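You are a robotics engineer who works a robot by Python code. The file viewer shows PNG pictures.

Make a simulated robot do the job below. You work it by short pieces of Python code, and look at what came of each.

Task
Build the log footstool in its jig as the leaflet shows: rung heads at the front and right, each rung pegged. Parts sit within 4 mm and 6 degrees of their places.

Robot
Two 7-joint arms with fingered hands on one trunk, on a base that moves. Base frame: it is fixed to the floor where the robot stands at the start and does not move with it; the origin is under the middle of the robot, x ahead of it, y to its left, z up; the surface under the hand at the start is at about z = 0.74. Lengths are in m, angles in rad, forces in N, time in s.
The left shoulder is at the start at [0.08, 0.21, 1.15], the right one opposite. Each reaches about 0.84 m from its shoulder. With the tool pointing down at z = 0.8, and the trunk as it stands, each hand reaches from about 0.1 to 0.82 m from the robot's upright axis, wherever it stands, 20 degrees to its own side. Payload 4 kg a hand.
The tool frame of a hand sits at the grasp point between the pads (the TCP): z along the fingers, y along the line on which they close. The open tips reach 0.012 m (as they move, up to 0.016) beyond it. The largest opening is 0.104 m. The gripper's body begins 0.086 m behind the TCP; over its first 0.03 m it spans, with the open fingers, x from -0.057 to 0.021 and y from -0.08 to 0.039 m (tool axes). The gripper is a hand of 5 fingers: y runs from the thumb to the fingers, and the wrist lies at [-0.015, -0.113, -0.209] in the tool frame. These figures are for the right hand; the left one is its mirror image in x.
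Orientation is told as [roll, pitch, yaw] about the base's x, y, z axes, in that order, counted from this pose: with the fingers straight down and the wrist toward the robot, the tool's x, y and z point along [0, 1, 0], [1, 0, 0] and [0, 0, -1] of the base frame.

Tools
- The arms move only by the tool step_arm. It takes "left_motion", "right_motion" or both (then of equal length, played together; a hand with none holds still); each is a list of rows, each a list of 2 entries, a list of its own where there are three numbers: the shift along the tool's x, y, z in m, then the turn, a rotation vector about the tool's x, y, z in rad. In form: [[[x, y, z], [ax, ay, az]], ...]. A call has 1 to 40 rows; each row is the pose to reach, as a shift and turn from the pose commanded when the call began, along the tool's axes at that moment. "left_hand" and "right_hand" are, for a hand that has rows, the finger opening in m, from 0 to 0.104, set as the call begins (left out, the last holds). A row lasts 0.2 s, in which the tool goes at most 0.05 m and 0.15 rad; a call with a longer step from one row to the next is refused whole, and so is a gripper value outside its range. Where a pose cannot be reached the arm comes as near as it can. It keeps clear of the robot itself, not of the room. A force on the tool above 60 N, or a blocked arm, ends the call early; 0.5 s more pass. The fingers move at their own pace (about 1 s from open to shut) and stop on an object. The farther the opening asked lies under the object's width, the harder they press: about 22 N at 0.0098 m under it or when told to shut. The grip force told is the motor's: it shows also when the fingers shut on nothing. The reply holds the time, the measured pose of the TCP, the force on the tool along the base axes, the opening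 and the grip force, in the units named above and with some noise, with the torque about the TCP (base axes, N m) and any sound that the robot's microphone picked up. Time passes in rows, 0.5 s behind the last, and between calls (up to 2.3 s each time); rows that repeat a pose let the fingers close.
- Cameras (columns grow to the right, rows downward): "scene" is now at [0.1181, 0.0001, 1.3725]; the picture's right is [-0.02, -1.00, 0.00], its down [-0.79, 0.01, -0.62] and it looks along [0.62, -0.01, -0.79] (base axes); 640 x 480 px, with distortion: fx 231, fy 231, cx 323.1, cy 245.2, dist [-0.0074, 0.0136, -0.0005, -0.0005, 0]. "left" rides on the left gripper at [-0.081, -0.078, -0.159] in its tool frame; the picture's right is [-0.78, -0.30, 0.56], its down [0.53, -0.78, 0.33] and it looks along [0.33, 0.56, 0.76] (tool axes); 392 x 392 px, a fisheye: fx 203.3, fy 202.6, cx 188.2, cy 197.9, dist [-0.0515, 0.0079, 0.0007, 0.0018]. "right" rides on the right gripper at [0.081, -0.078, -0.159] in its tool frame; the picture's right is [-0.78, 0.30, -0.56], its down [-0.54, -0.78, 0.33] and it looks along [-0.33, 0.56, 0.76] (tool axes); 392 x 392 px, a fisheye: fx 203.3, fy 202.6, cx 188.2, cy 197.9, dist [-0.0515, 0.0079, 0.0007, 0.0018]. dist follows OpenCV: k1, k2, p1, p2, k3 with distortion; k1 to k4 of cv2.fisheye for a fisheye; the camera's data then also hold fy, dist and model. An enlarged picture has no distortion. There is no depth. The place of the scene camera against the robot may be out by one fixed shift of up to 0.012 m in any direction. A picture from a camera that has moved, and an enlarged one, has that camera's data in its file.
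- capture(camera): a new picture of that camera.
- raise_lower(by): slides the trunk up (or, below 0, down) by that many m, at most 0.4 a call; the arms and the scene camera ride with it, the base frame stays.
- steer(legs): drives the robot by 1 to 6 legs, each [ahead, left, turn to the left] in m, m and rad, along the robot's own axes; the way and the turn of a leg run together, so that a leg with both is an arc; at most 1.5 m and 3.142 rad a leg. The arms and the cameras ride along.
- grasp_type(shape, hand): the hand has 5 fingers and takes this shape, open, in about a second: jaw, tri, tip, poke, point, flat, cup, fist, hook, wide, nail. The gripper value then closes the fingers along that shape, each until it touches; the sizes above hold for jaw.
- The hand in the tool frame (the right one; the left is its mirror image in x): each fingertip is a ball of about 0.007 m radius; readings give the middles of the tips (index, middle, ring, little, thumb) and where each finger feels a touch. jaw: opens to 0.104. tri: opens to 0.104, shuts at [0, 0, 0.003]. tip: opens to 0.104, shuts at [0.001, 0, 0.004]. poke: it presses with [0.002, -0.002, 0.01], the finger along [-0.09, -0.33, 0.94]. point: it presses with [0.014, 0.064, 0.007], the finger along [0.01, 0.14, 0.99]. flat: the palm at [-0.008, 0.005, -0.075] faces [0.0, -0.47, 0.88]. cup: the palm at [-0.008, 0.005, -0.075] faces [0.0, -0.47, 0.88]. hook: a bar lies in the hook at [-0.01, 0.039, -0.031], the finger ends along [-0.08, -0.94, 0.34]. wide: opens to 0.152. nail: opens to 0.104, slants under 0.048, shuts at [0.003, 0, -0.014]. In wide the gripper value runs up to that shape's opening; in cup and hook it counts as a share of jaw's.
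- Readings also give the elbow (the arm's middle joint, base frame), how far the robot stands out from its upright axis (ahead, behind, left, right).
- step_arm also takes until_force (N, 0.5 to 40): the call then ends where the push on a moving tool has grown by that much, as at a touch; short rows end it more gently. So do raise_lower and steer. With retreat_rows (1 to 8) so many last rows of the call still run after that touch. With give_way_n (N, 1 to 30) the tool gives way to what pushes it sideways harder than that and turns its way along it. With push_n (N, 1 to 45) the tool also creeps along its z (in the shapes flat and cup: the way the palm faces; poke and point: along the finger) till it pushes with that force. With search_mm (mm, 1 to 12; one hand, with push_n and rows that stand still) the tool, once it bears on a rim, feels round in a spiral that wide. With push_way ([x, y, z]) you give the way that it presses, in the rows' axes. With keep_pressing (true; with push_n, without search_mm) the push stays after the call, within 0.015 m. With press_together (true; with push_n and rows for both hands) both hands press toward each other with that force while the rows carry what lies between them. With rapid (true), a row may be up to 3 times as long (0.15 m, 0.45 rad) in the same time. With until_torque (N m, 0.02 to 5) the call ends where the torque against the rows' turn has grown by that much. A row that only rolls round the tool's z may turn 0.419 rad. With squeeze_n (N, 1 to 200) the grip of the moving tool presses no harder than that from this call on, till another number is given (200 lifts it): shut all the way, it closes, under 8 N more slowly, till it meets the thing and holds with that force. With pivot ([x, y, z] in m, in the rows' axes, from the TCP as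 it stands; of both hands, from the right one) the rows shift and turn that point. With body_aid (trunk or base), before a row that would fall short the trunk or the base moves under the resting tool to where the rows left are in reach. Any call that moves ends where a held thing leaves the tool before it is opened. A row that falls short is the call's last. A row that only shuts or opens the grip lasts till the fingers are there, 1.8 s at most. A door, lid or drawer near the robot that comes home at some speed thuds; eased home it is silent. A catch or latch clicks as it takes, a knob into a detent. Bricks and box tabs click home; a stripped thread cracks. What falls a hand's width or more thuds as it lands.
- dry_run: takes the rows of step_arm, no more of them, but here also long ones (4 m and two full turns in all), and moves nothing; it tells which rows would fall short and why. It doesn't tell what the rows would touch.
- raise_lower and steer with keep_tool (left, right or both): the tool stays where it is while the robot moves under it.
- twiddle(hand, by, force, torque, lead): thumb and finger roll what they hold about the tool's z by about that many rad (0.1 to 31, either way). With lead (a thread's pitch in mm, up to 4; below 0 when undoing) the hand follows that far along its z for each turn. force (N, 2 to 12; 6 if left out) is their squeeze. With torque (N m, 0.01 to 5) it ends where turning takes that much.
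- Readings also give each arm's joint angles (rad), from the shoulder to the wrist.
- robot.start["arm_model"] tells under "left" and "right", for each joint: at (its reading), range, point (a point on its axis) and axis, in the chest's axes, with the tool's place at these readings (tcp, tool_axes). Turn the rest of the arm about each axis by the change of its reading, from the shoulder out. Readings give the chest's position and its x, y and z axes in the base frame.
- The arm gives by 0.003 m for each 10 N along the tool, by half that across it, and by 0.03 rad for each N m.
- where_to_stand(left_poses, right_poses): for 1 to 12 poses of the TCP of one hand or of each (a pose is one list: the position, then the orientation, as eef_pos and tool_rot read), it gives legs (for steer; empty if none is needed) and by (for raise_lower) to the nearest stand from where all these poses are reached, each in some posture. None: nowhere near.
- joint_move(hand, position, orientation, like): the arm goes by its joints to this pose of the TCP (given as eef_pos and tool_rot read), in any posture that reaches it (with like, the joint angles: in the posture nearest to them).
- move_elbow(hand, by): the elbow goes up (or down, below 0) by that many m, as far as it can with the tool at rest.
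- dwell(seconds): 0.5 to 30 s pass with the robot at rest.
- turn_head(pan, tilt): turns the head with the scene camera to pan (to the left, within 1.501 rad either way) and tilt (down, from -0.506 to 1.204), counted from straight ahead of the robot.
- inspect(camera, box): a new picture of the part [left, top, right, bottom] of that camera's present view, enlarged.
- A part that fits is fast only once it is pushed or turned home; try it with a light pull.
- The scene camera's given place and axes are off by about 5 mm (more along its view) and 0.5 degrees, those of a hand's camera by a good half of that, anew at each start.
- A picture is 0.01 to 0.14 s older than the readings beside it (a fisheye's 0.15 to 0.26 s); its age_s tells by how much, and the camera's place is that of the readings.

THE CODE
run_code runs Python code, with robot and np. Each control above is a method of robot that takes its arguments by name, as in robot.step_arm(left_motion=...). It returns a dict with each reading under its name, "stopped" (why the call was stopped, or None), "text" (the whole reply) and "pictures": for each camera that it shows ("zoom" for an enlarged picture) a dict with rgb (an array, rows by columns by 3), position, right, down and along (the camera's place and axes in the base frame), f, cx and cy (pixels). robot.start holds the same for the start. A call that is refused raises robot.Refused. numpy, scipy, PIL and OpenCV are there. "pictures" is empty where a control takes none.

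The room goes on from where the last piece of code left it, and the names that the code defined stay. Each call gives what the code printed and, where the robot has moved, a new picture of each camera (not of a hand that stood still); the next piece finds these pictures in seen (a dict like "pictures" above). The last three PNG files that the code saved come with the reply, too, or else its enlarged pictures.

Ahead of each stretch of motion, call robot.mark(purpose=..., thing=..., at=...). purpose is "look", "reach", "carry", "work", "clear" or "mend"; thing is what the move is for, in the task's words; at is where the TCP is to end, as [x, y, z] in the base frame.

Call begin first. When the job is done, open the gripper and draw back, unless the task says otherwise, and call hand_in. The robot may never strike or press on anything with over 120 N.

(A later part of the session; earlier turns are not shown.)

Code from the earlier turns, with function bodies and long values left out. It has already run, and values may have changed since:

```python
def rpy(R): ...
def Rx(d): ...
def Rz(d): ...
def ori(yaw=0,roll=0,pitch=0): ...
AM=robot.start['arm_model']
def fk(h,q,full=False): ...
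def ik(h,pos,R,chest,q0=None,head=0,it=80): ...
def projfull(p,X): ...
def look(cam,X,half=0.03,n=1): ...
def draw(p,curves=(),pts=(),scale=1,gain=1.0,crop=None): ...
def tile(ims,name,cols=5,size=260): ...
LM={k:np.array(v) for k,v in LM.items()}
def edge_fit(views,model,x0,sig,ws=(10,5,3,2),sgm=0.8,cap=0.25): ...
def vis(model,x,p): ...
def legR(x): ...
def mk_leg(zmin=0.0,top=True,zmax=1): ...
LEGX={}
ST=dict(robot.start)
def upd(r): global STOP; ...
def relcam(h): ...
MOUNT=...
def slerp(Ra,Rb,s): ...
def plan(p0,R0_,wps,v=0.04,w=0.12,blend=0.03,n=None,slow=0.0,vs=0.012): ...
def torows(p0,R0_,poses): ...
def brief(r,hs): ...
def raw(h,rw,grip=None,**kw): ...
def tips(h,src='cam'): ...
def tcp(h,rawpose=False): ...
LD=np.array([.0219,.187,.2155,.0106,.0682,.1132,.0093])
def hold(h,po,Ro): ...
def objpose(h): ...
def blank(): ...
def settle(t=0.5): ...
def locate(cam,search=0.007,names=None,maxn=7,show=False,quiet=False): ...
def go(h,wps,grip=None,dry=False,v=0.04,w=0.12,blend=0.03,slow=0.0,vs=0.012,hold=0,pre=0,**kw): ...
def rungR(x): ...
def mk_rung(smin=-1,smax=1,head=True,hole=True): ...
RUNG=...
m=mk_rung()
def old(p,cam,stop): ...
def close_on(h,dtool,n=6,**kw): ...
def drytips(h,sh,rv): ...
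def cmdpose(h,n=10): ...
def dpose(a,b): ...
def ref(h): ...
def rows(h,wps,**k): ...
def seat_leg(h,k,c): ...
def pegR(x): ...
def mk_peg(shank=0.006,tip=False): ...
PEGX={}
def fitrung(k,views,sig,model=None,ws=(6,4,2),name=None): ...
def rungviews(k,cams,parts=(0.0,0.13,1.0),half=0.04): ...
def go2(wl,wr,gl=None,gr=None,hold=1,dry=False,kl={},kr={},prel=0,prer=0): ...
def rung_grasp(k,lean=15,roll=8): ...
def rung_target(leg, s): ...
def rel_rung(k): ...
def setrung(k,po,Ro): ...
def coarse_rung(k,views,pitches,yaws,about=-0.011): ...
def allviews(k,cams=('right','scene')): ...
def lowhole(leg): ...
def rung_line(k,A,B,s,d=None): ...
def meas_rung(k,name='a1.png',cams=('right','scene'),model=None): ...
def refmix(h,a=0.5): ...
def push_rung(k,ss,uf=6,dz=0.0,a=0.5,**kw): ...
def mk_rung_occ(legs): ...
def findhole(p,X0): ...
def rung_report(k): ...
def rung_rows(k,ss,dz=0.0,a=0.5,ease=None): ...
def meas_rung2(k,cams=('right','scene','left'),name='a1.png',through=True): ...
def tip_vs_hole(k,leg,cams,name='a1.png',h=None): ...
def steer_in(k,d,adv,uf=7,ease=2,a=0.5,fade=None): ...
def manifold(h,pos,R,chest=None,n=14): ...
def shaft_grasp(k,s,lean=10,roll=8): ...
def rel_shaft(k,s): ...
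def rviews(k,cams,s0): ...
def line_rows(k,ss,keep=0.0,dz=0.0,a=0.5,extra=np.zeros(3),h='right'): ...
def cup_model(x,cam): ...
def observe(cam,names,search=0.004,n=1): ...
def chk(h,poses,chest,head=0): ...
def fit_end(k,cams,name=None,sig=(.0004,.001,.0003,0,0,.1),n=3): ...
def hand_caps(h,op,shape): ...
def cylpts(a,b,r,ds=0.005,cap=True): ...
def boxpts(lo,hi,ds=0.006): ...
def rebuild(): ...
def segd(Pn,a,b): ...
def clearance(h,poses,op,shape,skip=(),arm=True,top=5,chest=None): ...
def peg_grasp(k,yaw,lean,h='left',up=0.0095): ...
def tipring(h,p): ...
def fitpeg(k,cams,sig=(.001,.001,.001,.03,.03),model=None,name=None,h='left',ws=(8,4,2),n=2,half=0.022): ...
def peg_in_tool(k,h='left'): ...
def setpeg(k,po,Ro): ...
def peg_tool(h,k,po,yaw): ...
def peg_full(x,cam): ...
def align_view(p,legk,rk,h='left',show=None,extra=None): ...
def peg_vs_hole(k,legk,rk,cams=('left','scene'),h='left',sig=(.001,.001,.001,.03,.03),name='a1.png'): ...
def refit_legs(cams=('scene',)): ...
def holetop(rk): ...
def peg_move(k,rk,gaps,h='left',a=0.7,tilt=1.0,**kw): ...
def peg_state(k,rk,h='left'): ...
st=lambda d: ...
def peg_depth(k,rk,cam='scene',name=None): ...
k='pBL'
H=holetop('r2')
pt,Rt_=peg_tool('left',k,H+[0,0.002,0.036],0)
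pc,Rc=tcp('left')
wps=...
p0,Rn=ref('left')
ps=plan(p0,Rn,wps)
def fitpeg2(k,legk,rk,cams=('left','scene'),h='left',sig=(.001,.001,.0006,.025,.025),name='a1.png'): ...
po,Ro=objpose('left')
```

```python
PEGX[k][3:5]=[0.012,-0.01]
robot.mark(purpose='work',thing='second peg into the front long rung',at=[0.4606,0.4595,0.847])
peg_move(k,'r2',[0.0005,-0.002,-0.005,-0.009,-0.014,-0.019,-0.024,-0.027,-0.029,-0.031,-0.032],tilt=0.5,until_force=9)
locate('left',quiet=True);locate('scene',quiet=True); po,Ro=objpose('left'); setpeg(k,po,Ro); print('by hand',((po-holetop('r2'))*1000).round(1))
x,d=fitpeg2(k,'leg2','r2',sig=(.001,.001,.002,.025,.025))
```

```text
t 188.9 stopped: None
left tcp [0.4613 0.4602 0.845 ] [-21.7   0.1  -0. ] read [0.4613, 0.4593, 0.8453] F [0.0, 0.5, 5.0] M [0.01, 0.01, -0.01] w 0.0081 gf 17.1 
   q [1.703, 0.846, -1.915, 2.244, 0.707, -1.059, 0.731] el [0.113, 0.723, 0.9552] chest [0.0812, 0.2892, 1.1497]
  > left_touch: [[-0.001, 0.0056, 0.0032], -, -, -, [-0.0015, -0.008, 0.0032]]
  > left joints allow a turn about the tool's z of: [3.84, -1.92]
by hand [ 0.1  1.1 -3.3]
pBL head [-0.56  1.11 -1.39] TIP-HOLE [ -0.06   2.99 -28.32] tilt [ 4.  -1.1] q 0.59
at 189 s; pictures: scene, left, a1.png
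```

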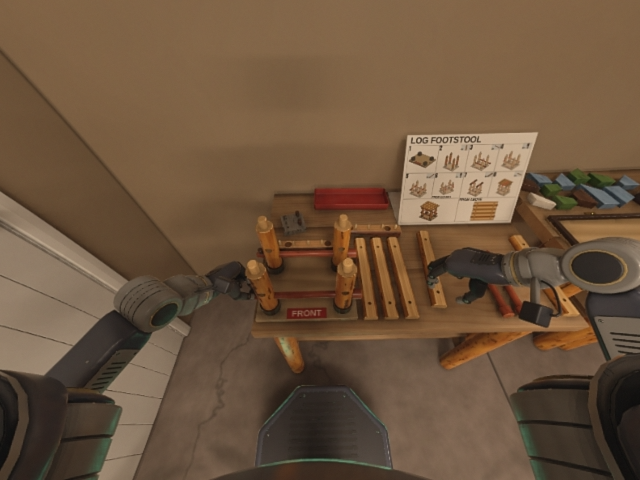

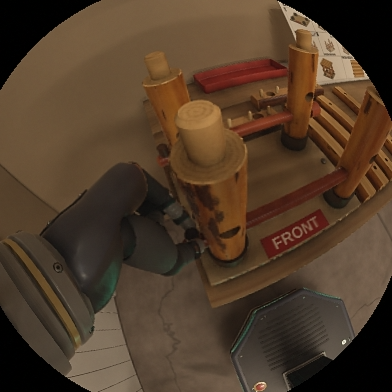

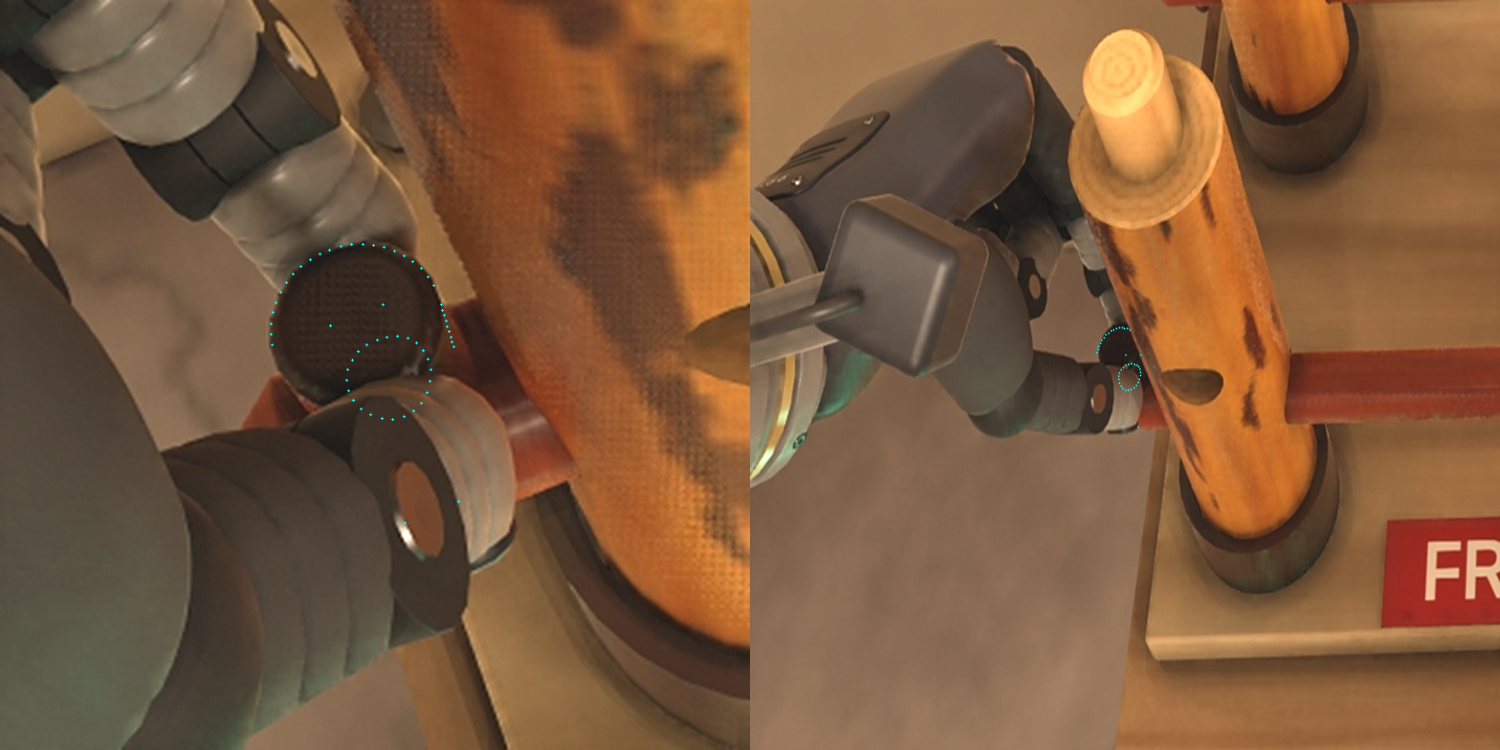

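```python
print(np.array(AM['right']['range']))
PS={'pick3':((0.49,-0.226,0.757),ori(90,-10)),'pick4':((0.49,-0.27,0.757),ori(90,-10))}
for nm,y in (('L',0.4253),('R',0.2255)):
    PS[nm+'0']=((0.282,y,0.873),ori(90,-10)); PS[nm+'1']=((0.382,y,0.873),ori(90,-10)); PS[nm+'2']=((0.32,y,0.873),ori(90,-38)); PS[nm+'3']=((0.424,y,0.873),ori(90,-38))
for b in ((-0.05,0.15),(-0.12,0.1),(-0.12,0.18),(-0.05,0.25)):
    print(b); chk('right',PS,[b[0],b[1],1.15])
print(robot.where_to_stand(right_poses=[list(p)+list(map(float,rpy(R))) for p,R in PS.values()])['text'])
blank()
```

```text
[[-1.8675  1.8675]
 [-1.1519  2.1642]
 [-2.5656  2.5656]
 [ 0.0349  2.5656]
 [-2.8623  2.8623]
 [-2.0071  2.0071]
 [-3.002   3.002 ]]
(-0.05, 0.15)
   pick3 [ 0.68  0.91 -0.35  0.68  0.92 -1.71 -2.06] 0.0 0.3 [ 0.2  -0.21  0.95]
   pick4 [ 0.77  1.06 -0.65  0.45  1.2  -1.63 -2.16] 0.0 0.38 [ 0.2  -0.25  0.99]
   L0 [-0.77  0.78 -0.39  1.34  0.4  -1.4  -0.41] 0.0 0.61 [0.17 0.07 0.92]
   L1 [-0.53  1.02 -0.68  1.02  0.74 -1.21 -0.51] 0.0 0.8 [0.25 0.05 0.98]
   L2 [-0.78  0.66 -0.53  1.44 -0.04 -1.2  -0.45] 0.0 0.8 [0.16 0.05 0.9 ]
   L3 [-0.74  0.79 -0.35  1.17  0.09 -1.05 -0.71] 0.0 0.96 [0.18 0.07 0.93]
   R0 [-0.21  0.39 -0.51  1.97  0.55 -1.69 -0.64] 0.0 0.32 [ 0.13 -0.05  0.87]
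   R1 [-0.24  0.59 -0.33  1.63  0.64 -1.64 -0.84] 0.0 0.36 [ 0.18 -0.03  0.89]
   R2 [-0.41  0.14 -0.4   2.09  0.1  -1.33 -0.95] 0.0 0.48 [ 0.05 -0.06  0.85]
   R3 [ 0.    0.46 -0.71  1.79  0.39 -1.23 -0.96] 0.0 0.78 [ 0.15 -0.07  0.87]
(-0.12, 0.1)
   pick3 [ 0.36  1.13  0.42  0.27  0.26 -1.57 -2.17] 0.0 0.24 [ 0.21 -0.2   1.  ]
   pick4 [ 0.48  1.33 -0.18  0.03  0.83 -1.44 -2.3 ] 0.0814 0.0 [ 0.21 -0.25  1.06]
   L0 [-0.84  1.01 -0.26  0.89  0.42 -1.23 -0.58] 0.0 0.77 [0.12 0.07 0.97]
   L1 [-0.8   1.31 -0.05  0.28  0.42 -1.03 -0.91] 0.0 0.25 [0.16 0.09 1.05]
   L2 [-0.83  0.88 -0.43  1.04  0.04 -1.02 -0.54] 0.0 0.99 [0.11 0.04 0.94]
   L3 [-0.71  1.12 -0.58  0.63  0.35 -0.78 -0.7 ] 0.0 0.59 [0.16 0.05 1.  ]
   R0 [-0.32  0.61 -0.44  1.63  0.6  -1.57 -0.68] 0.0 0.44 [ 0.11 -0.07  0.89]
   R1 [-0.23  0.85 -0.49  1.24  0.76 -1.44 -0.84] 0.0 0.57 [ 0.17 -0.07  0.94]
   R2 [-0.47  0.4  -0.33  1.78  0.17 -1.26 -0.94] 0.0 0.75 [ 0.05 -0.07  0.87]
   R3 [-0.6   0.61  0.04  1.43  0.25 -1.19 -1.23] 0.0 0.81 [ 0.09 -0.02  0.89]
(-0.12, 0.18)
   pick3 [ 0.56  1.45  0.11  0.03  0.52 -1.38 -2.36] 0.1687 0.0 [ 0.21 -0.19  1.09]
   pick4 [ 0.61  1.56  0.03  0.03  0.59 -1.38 -2.45] 0.2648 0.0 [ 0.2  -0.2   1.13]
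   L0 [-0.62  0.83 -0.4   1.25  0.52 -1.38 -0.57] 0.0 0.63 [0.13 0.08 0.93]
   L1 [-0.76  1.03  0.13  0.82  0.3  -1.33 -0.96] 0.0 0.68 [0.14 0.14 0.98]
   L2 [-0.77  0.65 -0.28  1.39  0.03 -1.14 -0.73] 0.0 0.87 [0.08 0.08 0.9 ]
   L3 [-0.65  0.85 -0.25  1.04  0.21 -0.99 -0.92] 0.0 1.01 [0.13 0.09 0.94]
   R0 [-0.21  0.48 -0.3   1.8   0.62 -1.73 -0.85] 0.0 0.28 [ 0.08 -0.01  0.88]
   R1 [ 0.01  0.78 -0.55  1.4   0.85 -1.53 -0.91] 0.0 0.47 [ 0.16 -0.04  0.92]
   R2 [-0.44  0.25 -0.1   1.95  0.29 -1.35 -1.19] 0.0 0.61 [ 0.01 -0.01  0.85]
   R3 [-0.28  0.51 -0.15  1.59  0.43 -1.27 -1.3 ] 0.0 0.73 [0.08 0.   0.88]
(-0.05, 0.25)
   pick3 [ 0.71  1.35  0.01  0.03  0.57 -1.54 -2.46] 0.0963 0.0 [ 0.25 -0.15  1.07]
   pick4 [ 0.71  1.51 -0.24  0.03  0.8  -1.5  -2.6 ] 0.2305 0.0 [ 0.25 -0.16  1.11]
   L0 [-0.56  0.56 -0.41  1.7   0.44 -1.56 -0.5 ] 0.0 0.44 [0.16 0.11 0.89]
   L1 [-0.22  0.86 -0.77  1.39  0.79 -1.35 -0.54] 0.0 0.65 [0.24 0.07 0.94]
   L2 [-0.61  0.4  -0.48  1.8  -0.02 -1.29 -0.66] 0.0 0.72 [0.12 0.09 0.87]
   L3 [-0.38  0.61 -0.56  1.53  0.23 -1.16 -0.78] 0.0 0.85 [0.18 0.09 0.89]
   R0 [-0.26  0.23 -0.05  2.14  0.61 -1.91 -0.97] 0.0 0.09 [0.07 0.05 0.85]
   R1 [ 0.14  0.52 -0.46  1.77  0.8  -1.75 -0.96] 0.0 0.25 [0.16 0.01 0.88]
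   R2 [-0.99 -0.08  0.57  2.27  0.39 -1.38 -1.27] 0.0 0.29 [-0.    0.01  0.85]
   R3 [-0.45  0.26  0.22  1.94  0.45 -1.45 -1.46] 0.0 0.55 [0.08 0.07 0.86]
legs: [[0.075, -0.15, 0.0]]
by: 0.1
at 189 s; pictures: scene, a1.png
```

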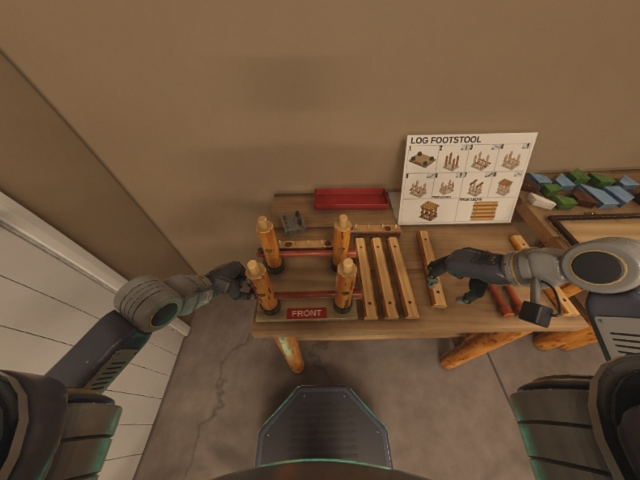

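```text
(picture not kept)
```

```python
def camview(h,p,R,pts):
    t,Rm=MOUNT[h]; Rc=R@Rm; pos=p+R@t; q=dict(position=pos,right=Rc[:,0],down=Rc[:,1],along=Rc[:,2],cam=h); caps=hand_caps(h,0.028,'tip'); out={}
    for n,X in pts.items():
        X=np.array(X); uv=projfull(q,X)[0]; S=pos+np.outer(np.linspace(0.15,0.96,80),X-pos); blk=[c[0] for c in caps if c[0] not in('cam','bracket') and segd(S,p+R@c[1],p+R@c[2]).min()<c[3]+0.002]
        for k_,x_ in LEGX.items():
            if ((np.linalg.norm(S[:,:2]-x_[:2],axis=1)<np.where(S[:,2]<0.9446,0.022,0.0106))&(S[:,2]<0.973)).any(): blk.append(k_)
        out[n]=(uv.round().astype(int).tolist(),round(float(np.hypot(*(uv-[188,198])))),sorted(set(blk)))
    print('cam',pos.round(3),out)
KP={'FL':(0.433,0.4253,0.875),'BL':(0.565,0.4253,0.875),'FR':(0.433,0.2255,0.875),'BR':(0.565,0.2255,0.875),'midL':(0.33,0.4253,0.871),'midR':(0.33,0.2255,0.871),'endL':(0.622,0.4253,0.88),'endR':(0.622,0.2255,0.88),'s2f':LM['s2f'],'s3f':LM['s3f'],'b1R':LM['b1R'],'cBR':LM['cBR']}
for p_,yaw,ln in (((0.45,0.57,0.94),-30,25),((0.45,0.56,0.92),-45,25),((0.48,0.58,0.92),-60,25),((0.42,0.56,0.92),-30,30),((0.50,0.57,0.92),-45,30)):
    print(p_,yaw,ln); camview('left',np.array(p_),ori(yaw,-ln),KP); chk('left',{'a':(p_,ori(yaw,-ln))},[-0.05,0.12,1.15])
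blank()
```

```text
(0.45, 0.57, 0.94) -30 25
cam [0.379 0.604 1.118] {'FL': ([271, 184], 84, []), 'BL': ([204, 148], 53, []), 'FR': ([310, 122], 144, []), 'BR': ([258, 100], 120, []), 'midL': ([327, 221], 141, []), 'midR': ([351, 146], 171, []), 'endL': ([180, 135], 64, ['leg1']), 'endR': ([237, 92], 117, []), 's2f': ([306, 128], 137, ['leg4']), 's3f': ([311, 120], 146, []), 'b1R': ([217, 126], 78, []), 'cBR': ([248, 126], 94, ['leg3'])}
   a [ 1.12  1.28 -0.96  0.78  1.69 -1.68 -0.75] 0.0 0.33 [0.14 0.59 1.05]
(0.45, 0.56, 0.92) -45 25
cam [0.39  0.611 1.098] {'FL': ([249, 168], 68, []), 'BL': ([171, 148], 53, []), 'FR': ([273, 102], 128, []), 'BR': ([216, 92], 110, []), 'midL': ([314, 192], 127, []), 'midR': ([318, 117], 153, []), 'endL': ([144, 140], 73, ['leg1']), 'endR': ([193, 88], 110, []), 's2f': ([268, 111], 118, ['leg4']), 's3f': ([271, 103], 126, ['leg4']), 'b1R': ([178, 127], 72, []), 'cBR': ([210, 120], 81, ['leg3'])}
   a [ 0.98  1.34 -1.03  0.55  1.74 -1.79 -1.04] 0.0 0.22 [0.17 0.58 1.07]
(0.48, 0.58, 0.92) -60 25
cam [0.436 0.644 1.098] {'FL': ([247, 154], 74, []), 'BL': ([165, 150], 53, []), 'FR': ([247, 93], 121, []), 'BR': ([190, 92], 106, []), 'midL': ([309, 162], 126, []), 'midR': ([291, 98], 143, []), 'endL': ([135, 148], 73, []), 'endR': ([167, 92], 108, []), 's2f': ([238, 104], 107, ['leg4']), 's3f': ([239, 95], 115, ['leg4']), 'b1R': ([157, 134], 72, ['leg1']), 'cBR': ([187, 121], 77, ['leg3'])}
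   a [ 0.53  1.73 -0.62  0.03  1.15 -1.86 -1.73] 0.222 0.0 [0.28 0.49 1.18]
(0.42, 0.56, 0.92) -30 30
cam [0.357 0.607 1.098] {'FL': ([249, 175], 65, []), 'BL': ([183, 139], 59, []), 'FR': ([295, 120], 132, []), 'BR': ([243, 98], 114, []), 'midL': ([307, 214], 121, []), 'midR': ([336, 146], 157, []), 'endL': ([161, 126], 77, ['leg1']), 'endR': ([223, 89], 114, []), 's2f': ([292, 130], 124, []), 's3f': ([298, 123], 133, []), 'b1R': ([202, 123], 76, []), 'cBR': ([232, 124], 86, ['leg2', 'leg3'])}
   a [ 1.22  1.25 -1.11  0.86  1.83 -1.66 -0.73] 0.0 0.35 [0.11 0.6  1.05]
(0.5, 0.57, 0.92) -45 30
cam [0.451 0.632 1.098] {'FL': ([279, 180], 93, []), 'BL': ([199, 153], 46, []), 'FR': ([292, 116], 133, []), 'BR': ([236, 100], 110, []), 'midL': ([336, 205], 148, []), 'midR': ([333, 133], 159, []), 'endL': ([168, 142], 59, []), 'endR': ([213, 93], 108, []), 's2f': ([280, 123], 118, ['leg2', 'leg4']), 's3f': ([282, 114], 126, ['leg4']), 'b1R': ([192, 131], 67, ['leg1']), 'cBR': ([225, 127], 80, ['leg3'])}
   a [ 0.61  1.71 -0.4   0.03  1.07 -1.76 -1.43] 0.2018 0.0 [0.27 0.51 1.18]
at 189 s; pictures: a1.png
```

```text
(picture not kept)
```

```python
pc,Rc=tcp('left'); W=np.array([0.44,0.56,0.93]); RW=ori(-20,-25)
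robot.mark(purpose='clear',thing='peg in the front long rung',at=list(W))
p0,Rn=ref('left'); print(dpose(tcp('left'),(p0,Rn)))
wps=[(pc+[0,0.008,0.012],Rc),(pc+[0,0.04,0.04],Rc),(W,RW)]
ps=plan(pc,Rc,wps,v=0.035); clearance('left',ps[1:],0.028,'tip',skip=('pBL',))
ps=[(pc*0.6+p0*0.4,Rn),(pc+[0,0,0.0005],Rn)]+ps
raw('left',torows(p0,Rn,ps),grip=0.028,squeeze_n=200)
locate('scene',quiet=True)
peg_depth('pBL','r2',name='a1.png')
```

```text
(array([ 0.4, -0.2,  2.3]), array([-2. , -0.3,  1.3]))
clear: [('leg2', 30, 'thumbtip', 0), ('r2', 32, 'thumbtip', 0), ('leg1', 75, 'finger0', 0), ('pFL', 87, 'finger0', 0), ('r1', 92, 'finger0', 0)] of 6 ('q', array([ 1.76,  1.19, -1.48,  2.  ,  1.73, -1.21, -0.05]), 'el', array([0.09, 0.77, 1.04]))
t 191.6 stopped: None
left tcp [0.442  0.5584 0.9293] [-24.9   0.3 -19.9] read [0.4401, 0.5577, 0.9303] F [0.5, 0.8, 0.5] M [-0.01, 0.01, -0.01] w 0.0276 gf 0.1 
   q [1.77, 1.152, -1.452, 2.021, 1.703, -1.251, -0.028] el [0.0912, 0.7639, 1.0254] chest [0.0827, 0.2903, 1.1488]
  > left joints allow a turn about the tool's z of: [2.967, -2.793]
pBL head over the rung mm -0.4 0.76
at 192 s; pictures: scene, left, a1.png
```

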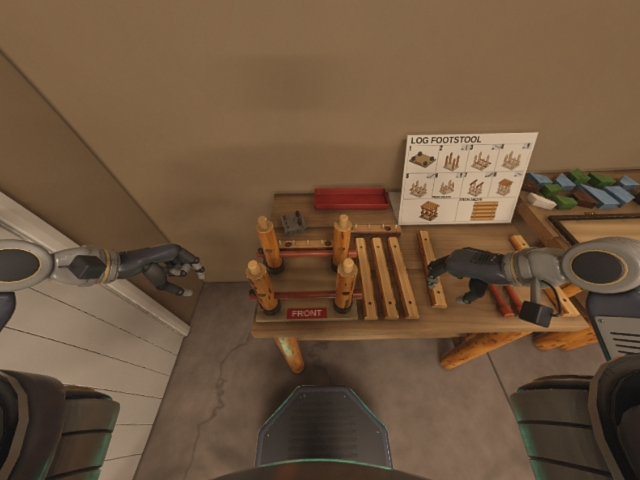

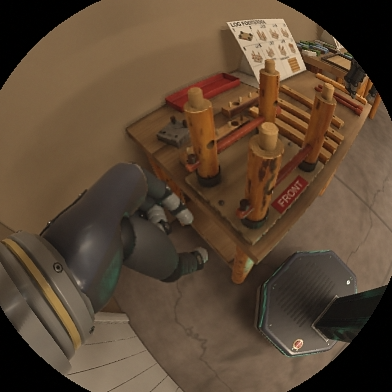

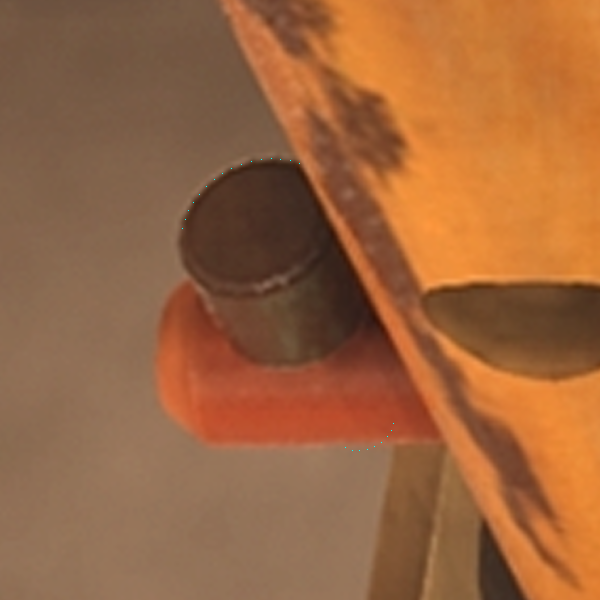

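```python
for c_ in ('scene','left','right'): locate(c_)
for k,cup in (('leg1','cBL'),('leg2','cFL'),('leg3','cBR'),('leg4','cFR')):
    x0=LEGX[k].copy(); vs=[v for v in [look(c_,[x0[:3]+[0,0,.05],x0[:3]+[0,0,.2]],0.025,n=2) for c_ in ('scene','left','right')] if v is not None]
    x,q=edge_fit(vs,mk_leg(zmin=0.085),x0,[.0004,.0004,.0002,.004,.004,.02]+[0]*7,ws=(6,4,2)); LEGX[k]=x
    print(k,'upper hole',x[:3]+legR(x)[:,2]*LD[5],'tilt',np.degrees(x[3:5]).round(2),'yaw',np.degrees(x[5]).round(1),q)
ims=[]
for k in ('r3','r4'):
    x=RUNG[k]; ex=rungR(x)[:,0]
    vs=[v for v in [look('right',x[:3]+ex*s,0.035,n=2) for s in (0.0,0.09,0.18)]+[look('scene',x[:3]+ex*s,0.035,n=2) for s in (0.0,0.18)] if v is not None]
    x=fitrung(k,vs[:4],[.003,.003,.0002,.02,.002,.15,0,0,0,0,.004],ws=(10,6,4,2)); print(x)
    ims+=[draw(p,[vis(m,x,p)],scale=1.5,gain=1.5) for p in vs[:4]]
tile(ims,'a1.png',4,420)
```

```text
located scene ['cFR', 'cFL', 's1f', 's2f', 's3f', 'cBL', 's4f'] [-0.3 -0.1 -0.2] [-0.3 -0.6  0.6] err [0.15 0.06 0.18 0.08 0.07 0.06 0.02]
  located left ['cFL', 'b2L', 's3f', 's3b', 's4b', 's5f', 's5b'] [-3.4  0.2  3.4] [ 0.7 -2.5  0.6] err [0.77 0.23 0.31 0.11 0.04 0.46 0.24]
    tcp [0.4391 0.5588 0.9328] minus given [-3.   0.4  3.5] minus read [-1.   1.1  2.5] rot-read [ 0.7 -2.2  1.8]
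  located right ['s3f', 's2f', 's1f', 'cFR', 'cBR', 's3b', 's1b'] [ 0.6  1.9 -0.1] [-2.2 -2.7 -0.5] err [0.05 0.05 0.16 0.59 0.07 0.23 0.12]
    tcp [0.4191 0.008  0.9098] minus given [1.1 1.5 0.2] minus read [-1.4  0.1  0. ] rot-read [-1.9 -1.3 -0.6]
leg1 upper hole [0.5899 0.4246 0.871 ] tilt [ 0.01 -0.04] yaw -0.9 0.74
leg2 upper hole [0.4586 0.425  0.8708] tilt [ 0.09 -0.15] yaw 0.1 0.64
leg3 upper hole [0.5903 0.226  0.871 ] tilt [ 0.04 -0.17] yaw -0.4 0.83
leg4 upper hole [0.4585 0.226  0.871 ] tilt [ 0.04 -0.12] yaw 0.3 0.79
r3 shoulder [ 0.4383 -0.2246  0.7565] yaw,pitch,roll [-1.54  3.38 -0.44] hole [ 0.6295 -0.2297  0.7453] q 0.93
[ 0.4383 -0.2246  0.7565 -0.0269  0.0589 -0.0077  0.1948  0.009   0.014   0.022   0.1916  0.0036]
r4 shoulder [ 0.4387 -0.2702  0.7552] yaw,pitch,roll [-2.01  3.52  1.16] hole [ 0.6315 -0.277   0.7433] q 0.87
[ 0.4387 -0.2702  0.7552 -0.0351  0.0615  0.0202  0.1948  0.009   0.014   0.022   0.1932  0.0036]
at 192 s; pictures: a1.png
```

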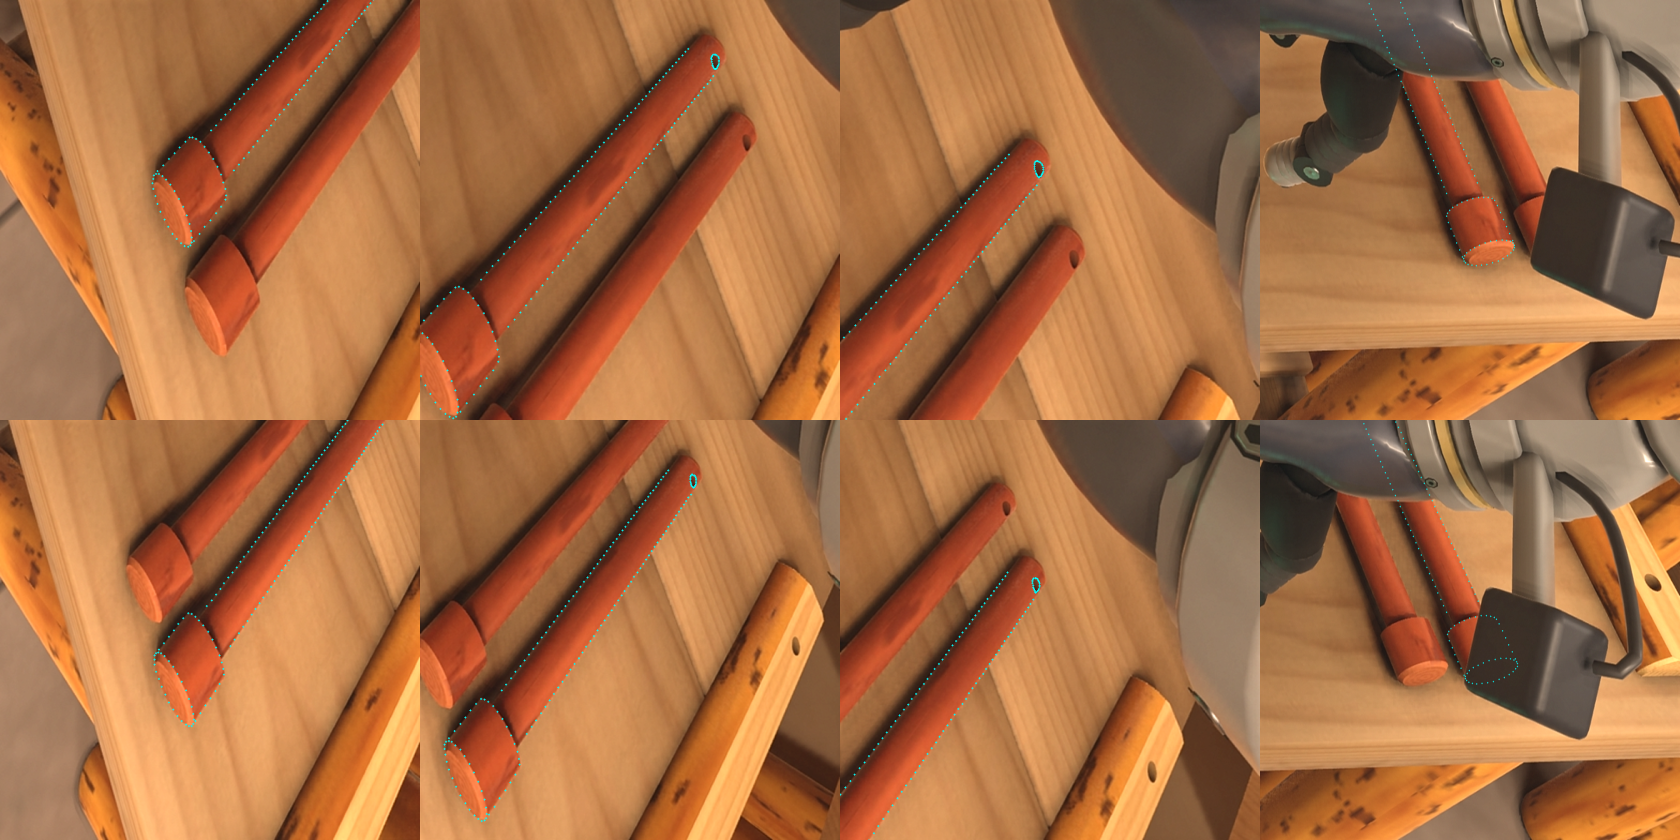

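```python
KEEP={}
for k,y in (('r3',-0.225),('r4',-0.27)):
    RUNG[k][:6]=[0.439,y,0.7552,0,0.025,0]; RUNG[k][10]=0.185
    x=RUNG[k]; ex=rungR(x)[:,0]
    KEEP[k]=[look('right',x[:3]+ex*s,0.035,n=2) for s in (0.0,0.09,0.18)]
    x=fitrung(k,KEEP[k],[.003,.003,0,.02,0,.15,0,0,0,0,.002],ws=(10,6,4,2)); print(x[10])
robot.mark(purpose='reach',thing='first short rung',at=[0.49,-0.226,0.757])
r=upd(robot.steer(legs=[[-0.133,-0.168,0.004]],keep_tool='left')); print(r['text'])
for c_ in ('scene','left','right'): locate(c_)
```

```text
r3 shoulder [ 0.4394 -0.2255  0.7552] yaw,pitch,roll [-0.14  1.43 -0.65] hole [ 0.6247 -0.226   0.7506] q 0.95
0.18526923648034996
r4 shoulder [ 0.4394 -0.2702  0.7552] yaw,pitch,roll [-0.14  1.43  0.52] hole [ 0.6244 -0.2706  0.7506] q 0.93
0.18504401986065191
time_s: 196.4
left_eef_pos: [0.4372, 0.5647, 0.931]
left_tool_rot: [-0.435, 0.005, -0.353]
left_wrist_force: [0.0, -0.1, -0.7]
left_moment: [-0.01, 0.03, 0.03]
left_gripper_width: 0.0276
left_grasp_force: 0.0
left_shape: tip
left_fingertips: [[-0.0007, 0.0219, 0.0042], [0.0085, -0.0032, -0.0474], [0.0246, -0.0076, -0.055], [0.0372, -0.0087, -0.0626], [0.0002, -0.022, 0.0029]]
left_joint angles: [1.318, 1.311, -1.258, 1.058, 1.892, -1.415, -0.541]
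left_elbow: [0.0797, 0.6215, 1.0685]
right_eef_pos: [0.2864, -0.1531, 0.9097]
right_tool_rot: [0.002, -0.002, 0.788]
right_wrist_force: [-0.3, -0.7, -0.7]
right_moment: [0.04, 0.01, 0.0]
right_gripper_width: 0.044
right_grasp_force: 0.2
right_shape: tri
right_fingertips: [[0.0078, 0.0287, 0.0048], [-0.0078, 0.03, 0.0035], [-0.0257, -0.0071, -0.0554], [-0.0366, -0.0087, -0.0619], [0.0, -0.0301, 0.0017]]
right_joint angles: [-1.391, -0.929, 1.799, 2.149, 1.438, -1.513, -0.51]
right_elbow: [-0.0349, -0.3149, 0.9682]
trunk travel left (down, up): [-0.526, 0.314]
robot x, y, heading: [-0.0541, 0.1268, 0.006]
stands out: [0.552, 0.27, 0.631, 0.512]
chest position: [-0.0515, 0.1275, 1.1503]
chest axes: [[1.0, 0.0011, -0.0019], [-0.0011, 1.0, 0.0], [0.0019, 0.0, 1.0]]
head pan, tilt: [-0.019, 0.901]
  located scene ['cFR', 's2f', 's1f', 's3f', 's4f', 'cFL', 'cBL'] [-0.1 -0.2 -0.2] [ 0.2 -0.2  0.6] err [0.11 0.12 0.08 0.07 0.06 0.06 0.05]
  located left ['cFL', 's2f', 'b2L', 's3f', 's3b', 's4b', 's5f'] [-0.1 -0.1  1.4] [0.3 0.3 0.5] err [1.57 0.11 0.11 0.19 0.08 0.14 0.17]
    tcp [0.4374 0.5631 0.9307] minus given [-0.2 -0.1  1.3] minus read [ 0.2 -1.6 -0.3] rot-read [-2.1  1.6 -0. ]
  located right ['s3f', 's5f', 's2f', 's1f', 'cFR', 's3b', 's2b'] [-0.9  2.   0.1] [ 0.9  0.8 -0.5] err [0.07 0.05 0.09 0.16 0.1  0.03 0.05]
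    tcp [ 0.2844 -0.153   0.9108] minus given [-1.   2.1 -0. ] minus read [-2.   0.1  1.1] rot-read [-0.9  0.6 -0.8]
at 196 s; pictures: scene, right, left, 3074_zoom.png, 3076_zoom.png, 3077_zoom.png
```

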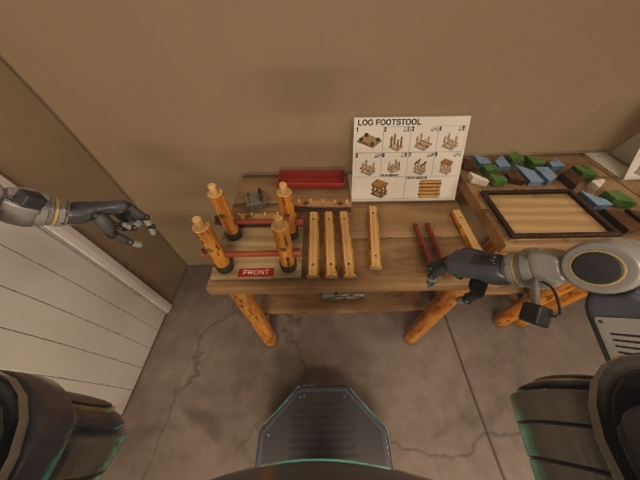

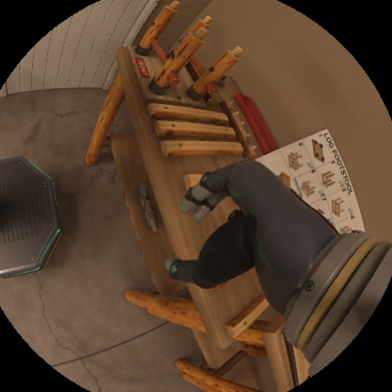

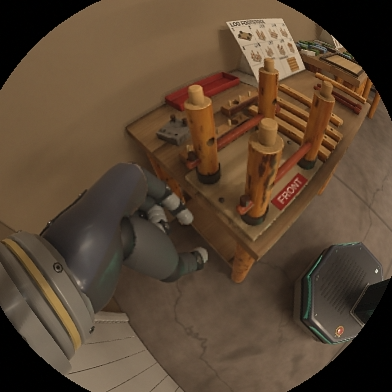

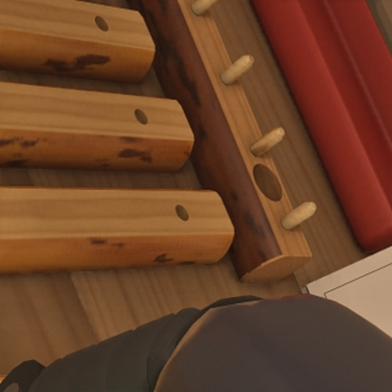

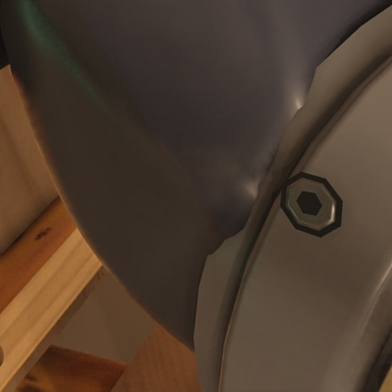

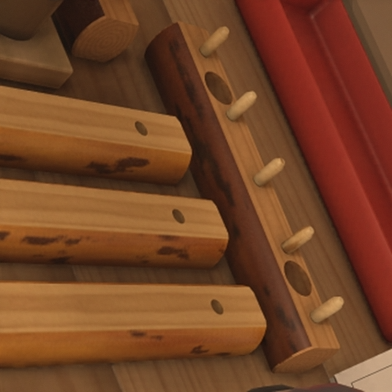

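```python
def sgrasp(k,s,lean=10,roll=0):
    x=RUNG[k]; c=x[:3]+rungR(x)@[s,0,0]; R=Rz(np.degrees(x[3]))@Rx(roll)@ori(90,-lean)
    return c-R@[0,-0.0006,0.0035],R
for k in ('r3','r4'):
    x=RUNG[k]; ex=rungR(x)[:,0]
    vs=KEEP[k]+[look('scene',x[:3]+ex*0.16,0.04,n=3)]
    x=fitrung(k,vs,[.001,.001,0.0003,.01,0.001,.1,0,0,0,0,.001],ws=(5,3,2)); print(x[10])
rebuild()
k='r3'; pg,Rg=sgrasp(k,0.055,10,2); print(pg)
clearance('right',[(pg+[0,0.001,0],Rg)],0.028,'tri',skip=(k,),arm=False)
wps=[(pg+[-0.03,0.005,0.09],Rg),(pg+[0,0.001,0.028],Rg)]
go('right',wps,dry=True)
manifold('right',pg,Rg)
blank()
```

```text
r3 shoulder [ 0.4396 -0.2258  0.755 ] yaw,pitch,roll [ 0.07  1.22 -0.49] hole [ 0.6241 -0.2255  0.7511] q 0.93
0.18451806329046294
r4 shoulder [ 0.4395 -0.2704  0.755 ] yaw,pitch,roll [-0.11  1.43  0.61] hole [ 0.6246 -0.2707  0.7503] q 0.91
0.18516346987500068
[ 0.494  -0.2252  0.7573]
clear: [('table', 5, 'tip0', 0), ('r4', 7, 'thumbtip', 0), ('bear2', 267, 'curl3', 0), ('r2', 352, 'finger0', 0), ('r1', 360, 'finger1', 0)] of 1 
11 rows; right hand would fall short: row 7, 8, 9, 10, 11 (row 7: joint 1, 2 at its end (1 is at the shoulder); short by 0.025 m and 0.105 rad; another posture of the arm reaches the last pose; with body_aid the robot looks for a place from which the rows are in reach)
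   el [ 0.19 -0.32  1.07] q [ 0.89  1.28 -1.79  0.69 -0.86  1.26  1.1 ]
   el [ 0.23 -0.31  1.13] q [ 0.78  1.47 -2.38  0.69 -0.18  1.15  0.9 ]
   el [ 0.18 -0.3   1.01] q [ 0.88  1.09 -1.27  0.69  1.75 -1.43 -1.96]
   el [ 0.24 -0.29  1.15] q [ 0.73  1.51 -2.57  0.69  0.05  1.15  0.82]
   el [ 0.18 -0.27  0.97] q [ 0.82  0.98 -0.89  0.69  1.4  -1.55 -1.96]
   el [ 0.21 -0.21  0.94] q [ 0.59  0.88 -0.17  0.69  0.81 -1.74 -2.06]
   el [ 0.23 -0.17  0.95] q [ 0.41  0.89  0.35  0.69  0.38 -1.82 -2.18]
   el [ 0.32 -0.13  1.11] q [ 0.23  1.4   2.16  0.69 -1.41 -1.55 -2.65]
   el [ 0.26 -0.13  0.97] q [ 0.27  0.96  0.79  0.69 -0.01 -1.84 -2.31]
   el [ 0.29 -0.11  1.01] q [ 0.18  1.09  1.26  0.69 -0.47 -1.81 -2.46]
at 196 s; pictures: scene, a1.png
```

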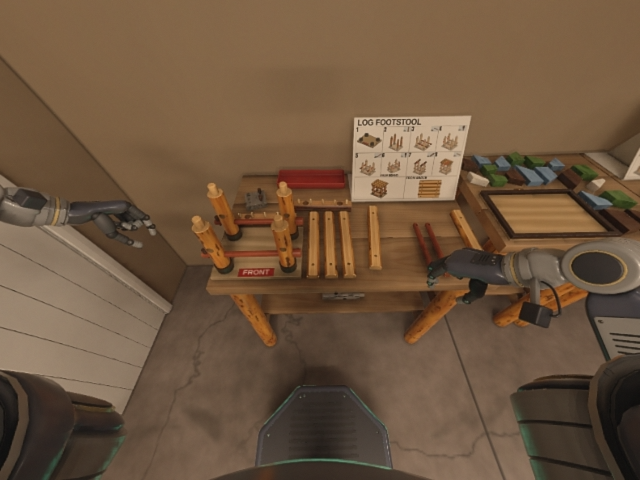

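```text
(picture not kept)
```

```python
chest=np.array(ST['chest position']); q0=np.array(ST['right_joint angles'])
T0=pg+[-0.03,0.002,0.11]
for seed in ([0.82,0.98,-0.89,0.69,1.4,-1.55,-1.96],[0.6,0.88,-0.2,0.69,0.8,-1.74,-2.06]):
    q1,e,mg,el=ik('right',T0,Rg,chest,seed,it=15); print(q1.round(2),e,mg,el)
    for f in np.linspace(0,1,9):
        p_,R_,pts,_=fk('right',q0+(q1-q0)*f,True); print('  ',(p_+chest).round(3),'wrist',(pts[5]+chest).round(2),'el',(pts[3]+chest).round(2),np.degrees(rpy(R_)).round(0))
blank()
```

```text
[ 0.96  1.03 -0.86  1.06  1.44 -1.75 -1.68] 5.482690335005097e-16 0.2546813965800421 [ 0.1585 -0.2973  0.985 ]
   [ 0.285 -0.154  0.91 ] wrist [ 0.21 -0.25  1.12] el [-0.04 -0.31  0.97] [ 0. -0. 45.]
   [ 0.243 -0.116  0.831] wrist [ 0.21 -0.26  1.02] el [-0.08 -0.24  0.92] [19. -4. 43.]
   [ 0.236 -0.039  0.797] wrist [ 0.21 -0.23  0.93] el [-0.08 -0.17  0.88] [ 33. -14.  42.]
   [0.27  0.037 0.806] wrist [ 0.25 -0.19  0.89] el [-0.04 -0.11  0.86] [ 38. -29.  45.]
   [0.329 0.081 0.842] wrist [ 0.31 -0.15  0.89] el [ 0.02 -0.08  0.85] [ 31. -42.  54.]
   [0.392 0.082 0.878] wrist [ 0.38 -0.15  0.94] el [ 0.1  -0.09  0.86] [ 12. -46.  72.]
   [0.446 0.035 0.895] wrist [ 0.43 -0.18  0.99] el [ 0.15 -0.14  0.88] [ -6. -38.  88.]
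   [ 0.478 -0.066  0.887] wrist [ 0.46 -0.25  1.04] el [ 0.18 -0.21  0.93] [-13. -21.  93.]
   [ 0.464 -0.223  0.867] wrist [ 0.44 -0.34  1.07] el [ 0.16 -0.3   0.98] [-10.  -2.  90.]
[ 0.65  0.89 -0.18  1.06  0.9  -2.01 -1.8 ] 0.005173123157155014 0.0 [ 0.1999 -0.2192  0.9456]
   [ 0.285 -0.154  0.91 ] wrist [ 0.21 -0.25  1.12] el [-0.04 -0.31  0.97] [ 0. -0. 45.]
   [ 0.249 -0.148  0.832] wrist [ 0.21 -0.27  1.03] el [-0.07 -0.25  0.92] [14. -0. 42.]
   [ 0.231 -0.101  0.777] wrist [ 0.2  -0.26  0.95] el [-0.08 -0.18  0.89] [25. -5. 42.]
   [ 0.248 -0.042  0.755] wrist [ 0.22 -0.23  0.9 ] el [-0.05 -0.12  0.86] [ 30. -14.  46.]
   [0.295 0.003 0.761] wrist [ 0.27 -0.2   0.88] el [ 0.   -0.08  0.85] [ 28. -24.  52.]
   [0.357 0.012 0.784] wrist [ 0.34 -0.2   0.9 ] el [ 0.07 -0.07  0.85] [ 17. -30.  64.]
   [ 0.417 -0.023  0.813] wrist [ 0.4  -0.22  0.94] el [ 0.13 -0.09  0.87] [  2. -28.  77.]
   [ 0.46  -0.103  0.84 ] wrist [ 0.43 -0.27  1.01] el [ 0.18 -0.15  0.9 ] [ -8. -18.  86.]
   [ 0.467 -0.224  0.867] wrist [ 0.44 -0.34  1.07] el [ 0.2  -0.22  0.95] [-11.  -2.  90.]
at 196 s; pictures: a1.png
```

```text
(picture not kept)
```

```python
robot.mark(purpose='reach',thing='first short rung',at=list(map(float,pg)))
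try:
    r=upd(robot.joint_move(hand='right',position=list(map(float,T0)),orientation=list(map(float,rpy(Rg))),like=[0.96,1.03,-0.86,1.06,1.44,-1.75,-1.68])); brief(r,['right'])
    locate('right')
    go('right',[(pg+[0,0.001,0.03],Rg)],dry=True)
except robot.Refused as e: print('refused',e)
blank()
```

```text
t 201.8 stopped: None
right tcp [ 0.4621 -0.2251  0.8672] [-9.9 -2.2 90.2] read [0.4646, -0.2238, 0.866] F [0.0, -0.7, 0.9] M [-0.02, -0.02, 0.0] w 0.044 gf 0.1 
   q [0.969, 1.033, -0.867, 1.065, 1.459, -1.749, -1.682] el [0.1567, -0.2979, 0.9852] chest [-0.0514, 0.1276, 1.1505]
  located right ['s5f', 's4f', 's5b', 's3f', 's2f', 's1f', 'cFR'] [1.3 2.1 0.9] [-1.2  2.9 -1. ] err [0.07 0.06 0.08 0.03 0.03 0.11 1.46]
    tcp [ 0.4631 -0.2232  0.8677] minus given [0.9 1.9 0.5] minus read [-1.5  0.6  1.7] rot-read [-0.9  3.3  0. ]
5 rows; every row is in reach
at 202 s; pictures: scene, right, a1.png
```

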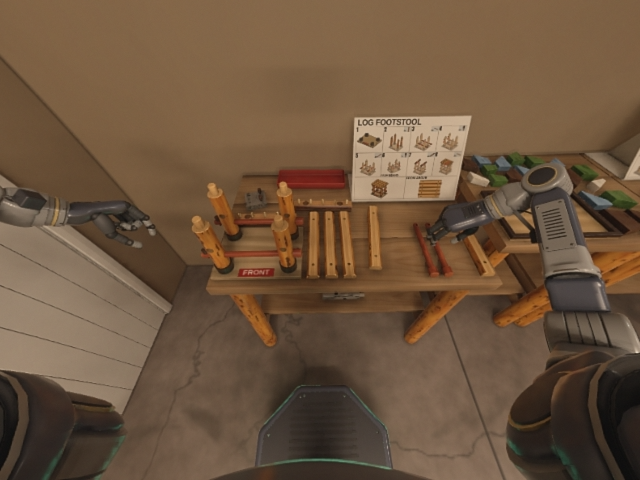

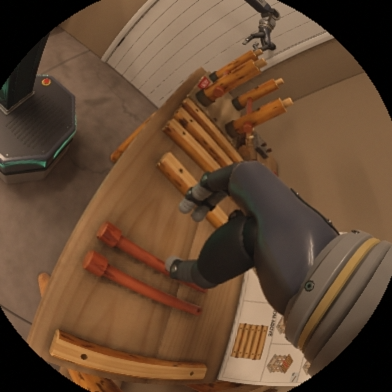

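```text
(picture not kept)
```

```python
locate('scene',quiet=True)
ims=[]
for k in ('r3','r4'):
    x=RUNG[k]; ex=rungR(x)[:,0]
    vs=KEEP[k]+[look('scene',x[:3]+ex*0.02,0.04,n=3),look('right',x[:3]+ex*0.01,0.035,n=2)]+([look('right',x[:3]+ex*0.17,0.035,n=2)] if k=='r4' else [])
    x=fitrung(k,vs,[.001,.001,0.0003,.01,0.001,.1,0,0,0,0,.001],ws=(5,3,2)); print(x[10]); ims+=[draw(p,[vis(m,x,p)],scale=1.5,gain=1.5) for p in vs[3:]]
    RUNG[k][10]=0.185
tile(ims,'a1.png',5,360)
k='r3'; pg,Rg=sgrasp(k,0.055,10,2); pg=pg+[0,0.001,0]
go('right',[(pg+[0,0,0.05],Rg),(pg+[0,0,0.022],Rg)],grip=0.028,hold=2,slow=0.01)
locate('right'); rel_shaft(k,0.055); print(dpose(tcp('right'),ref('right')))
```

```text
r3 shoulder [ 0.44   -0.2263  0.7542] yaw,pitch,roll [0.   1.3  0.08] hole [ 0.6253 -0.2263  0.75  ] q 0.91
0.18529101184575086
r4 shoulder [ 0.4401 -0.2712  0.7541] yaw,pitch,roll [-0.    1.32  1.06] hole [ 0.6251 -0.2712  0.7498] q 0.86
0.18509252080729433
t 203.4 stopped: None
right tcp [ 0.496  -0.2269  0.7754] [-9.8 -2.4 90.1] read [0.4978, -0.2268, 0.7757] F [0.9, -0.2, 0.0] M [-0.01, 0.0, 0.0] w 0.029 gf 0.2 
   q [0.82, 1.002, -0.866, 0.717, 1.4, -1.587, -1.936] el [0.1801, -0.2724, 0.9785] chest [-0.0512, 0.1276, 1.1505]
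  > right joints allow a turn about the tool's z of: [4.887, -1.222]
  located right ['s4f', 's3f', 's2f', 's1f', 's2b', 's1b', 'cBL'] [-0.5  1.2  1.7] [-6.  -1.3 -1.4] err [0.45 0.12 0.13 0.28 0.01 0.3  0.23]
    tcp [ 0.4958 -0.2268  0.7767] minus given [-0.2  0.2  1.3] minus read [-2.  0.  1.] rot-read [-2.7  0.4 -2.2]
tips (along,left,up) mm [[-6.9, 20.7, 19.1], [9.8, 22.1, 22.4], [1.1, -22.2, 19.6]]
(array([ 1.6, -1.4, -1.1]), array([2.9, 4.3, 2.4]))
at 203 s; pictures: scene, right, a1.png
```

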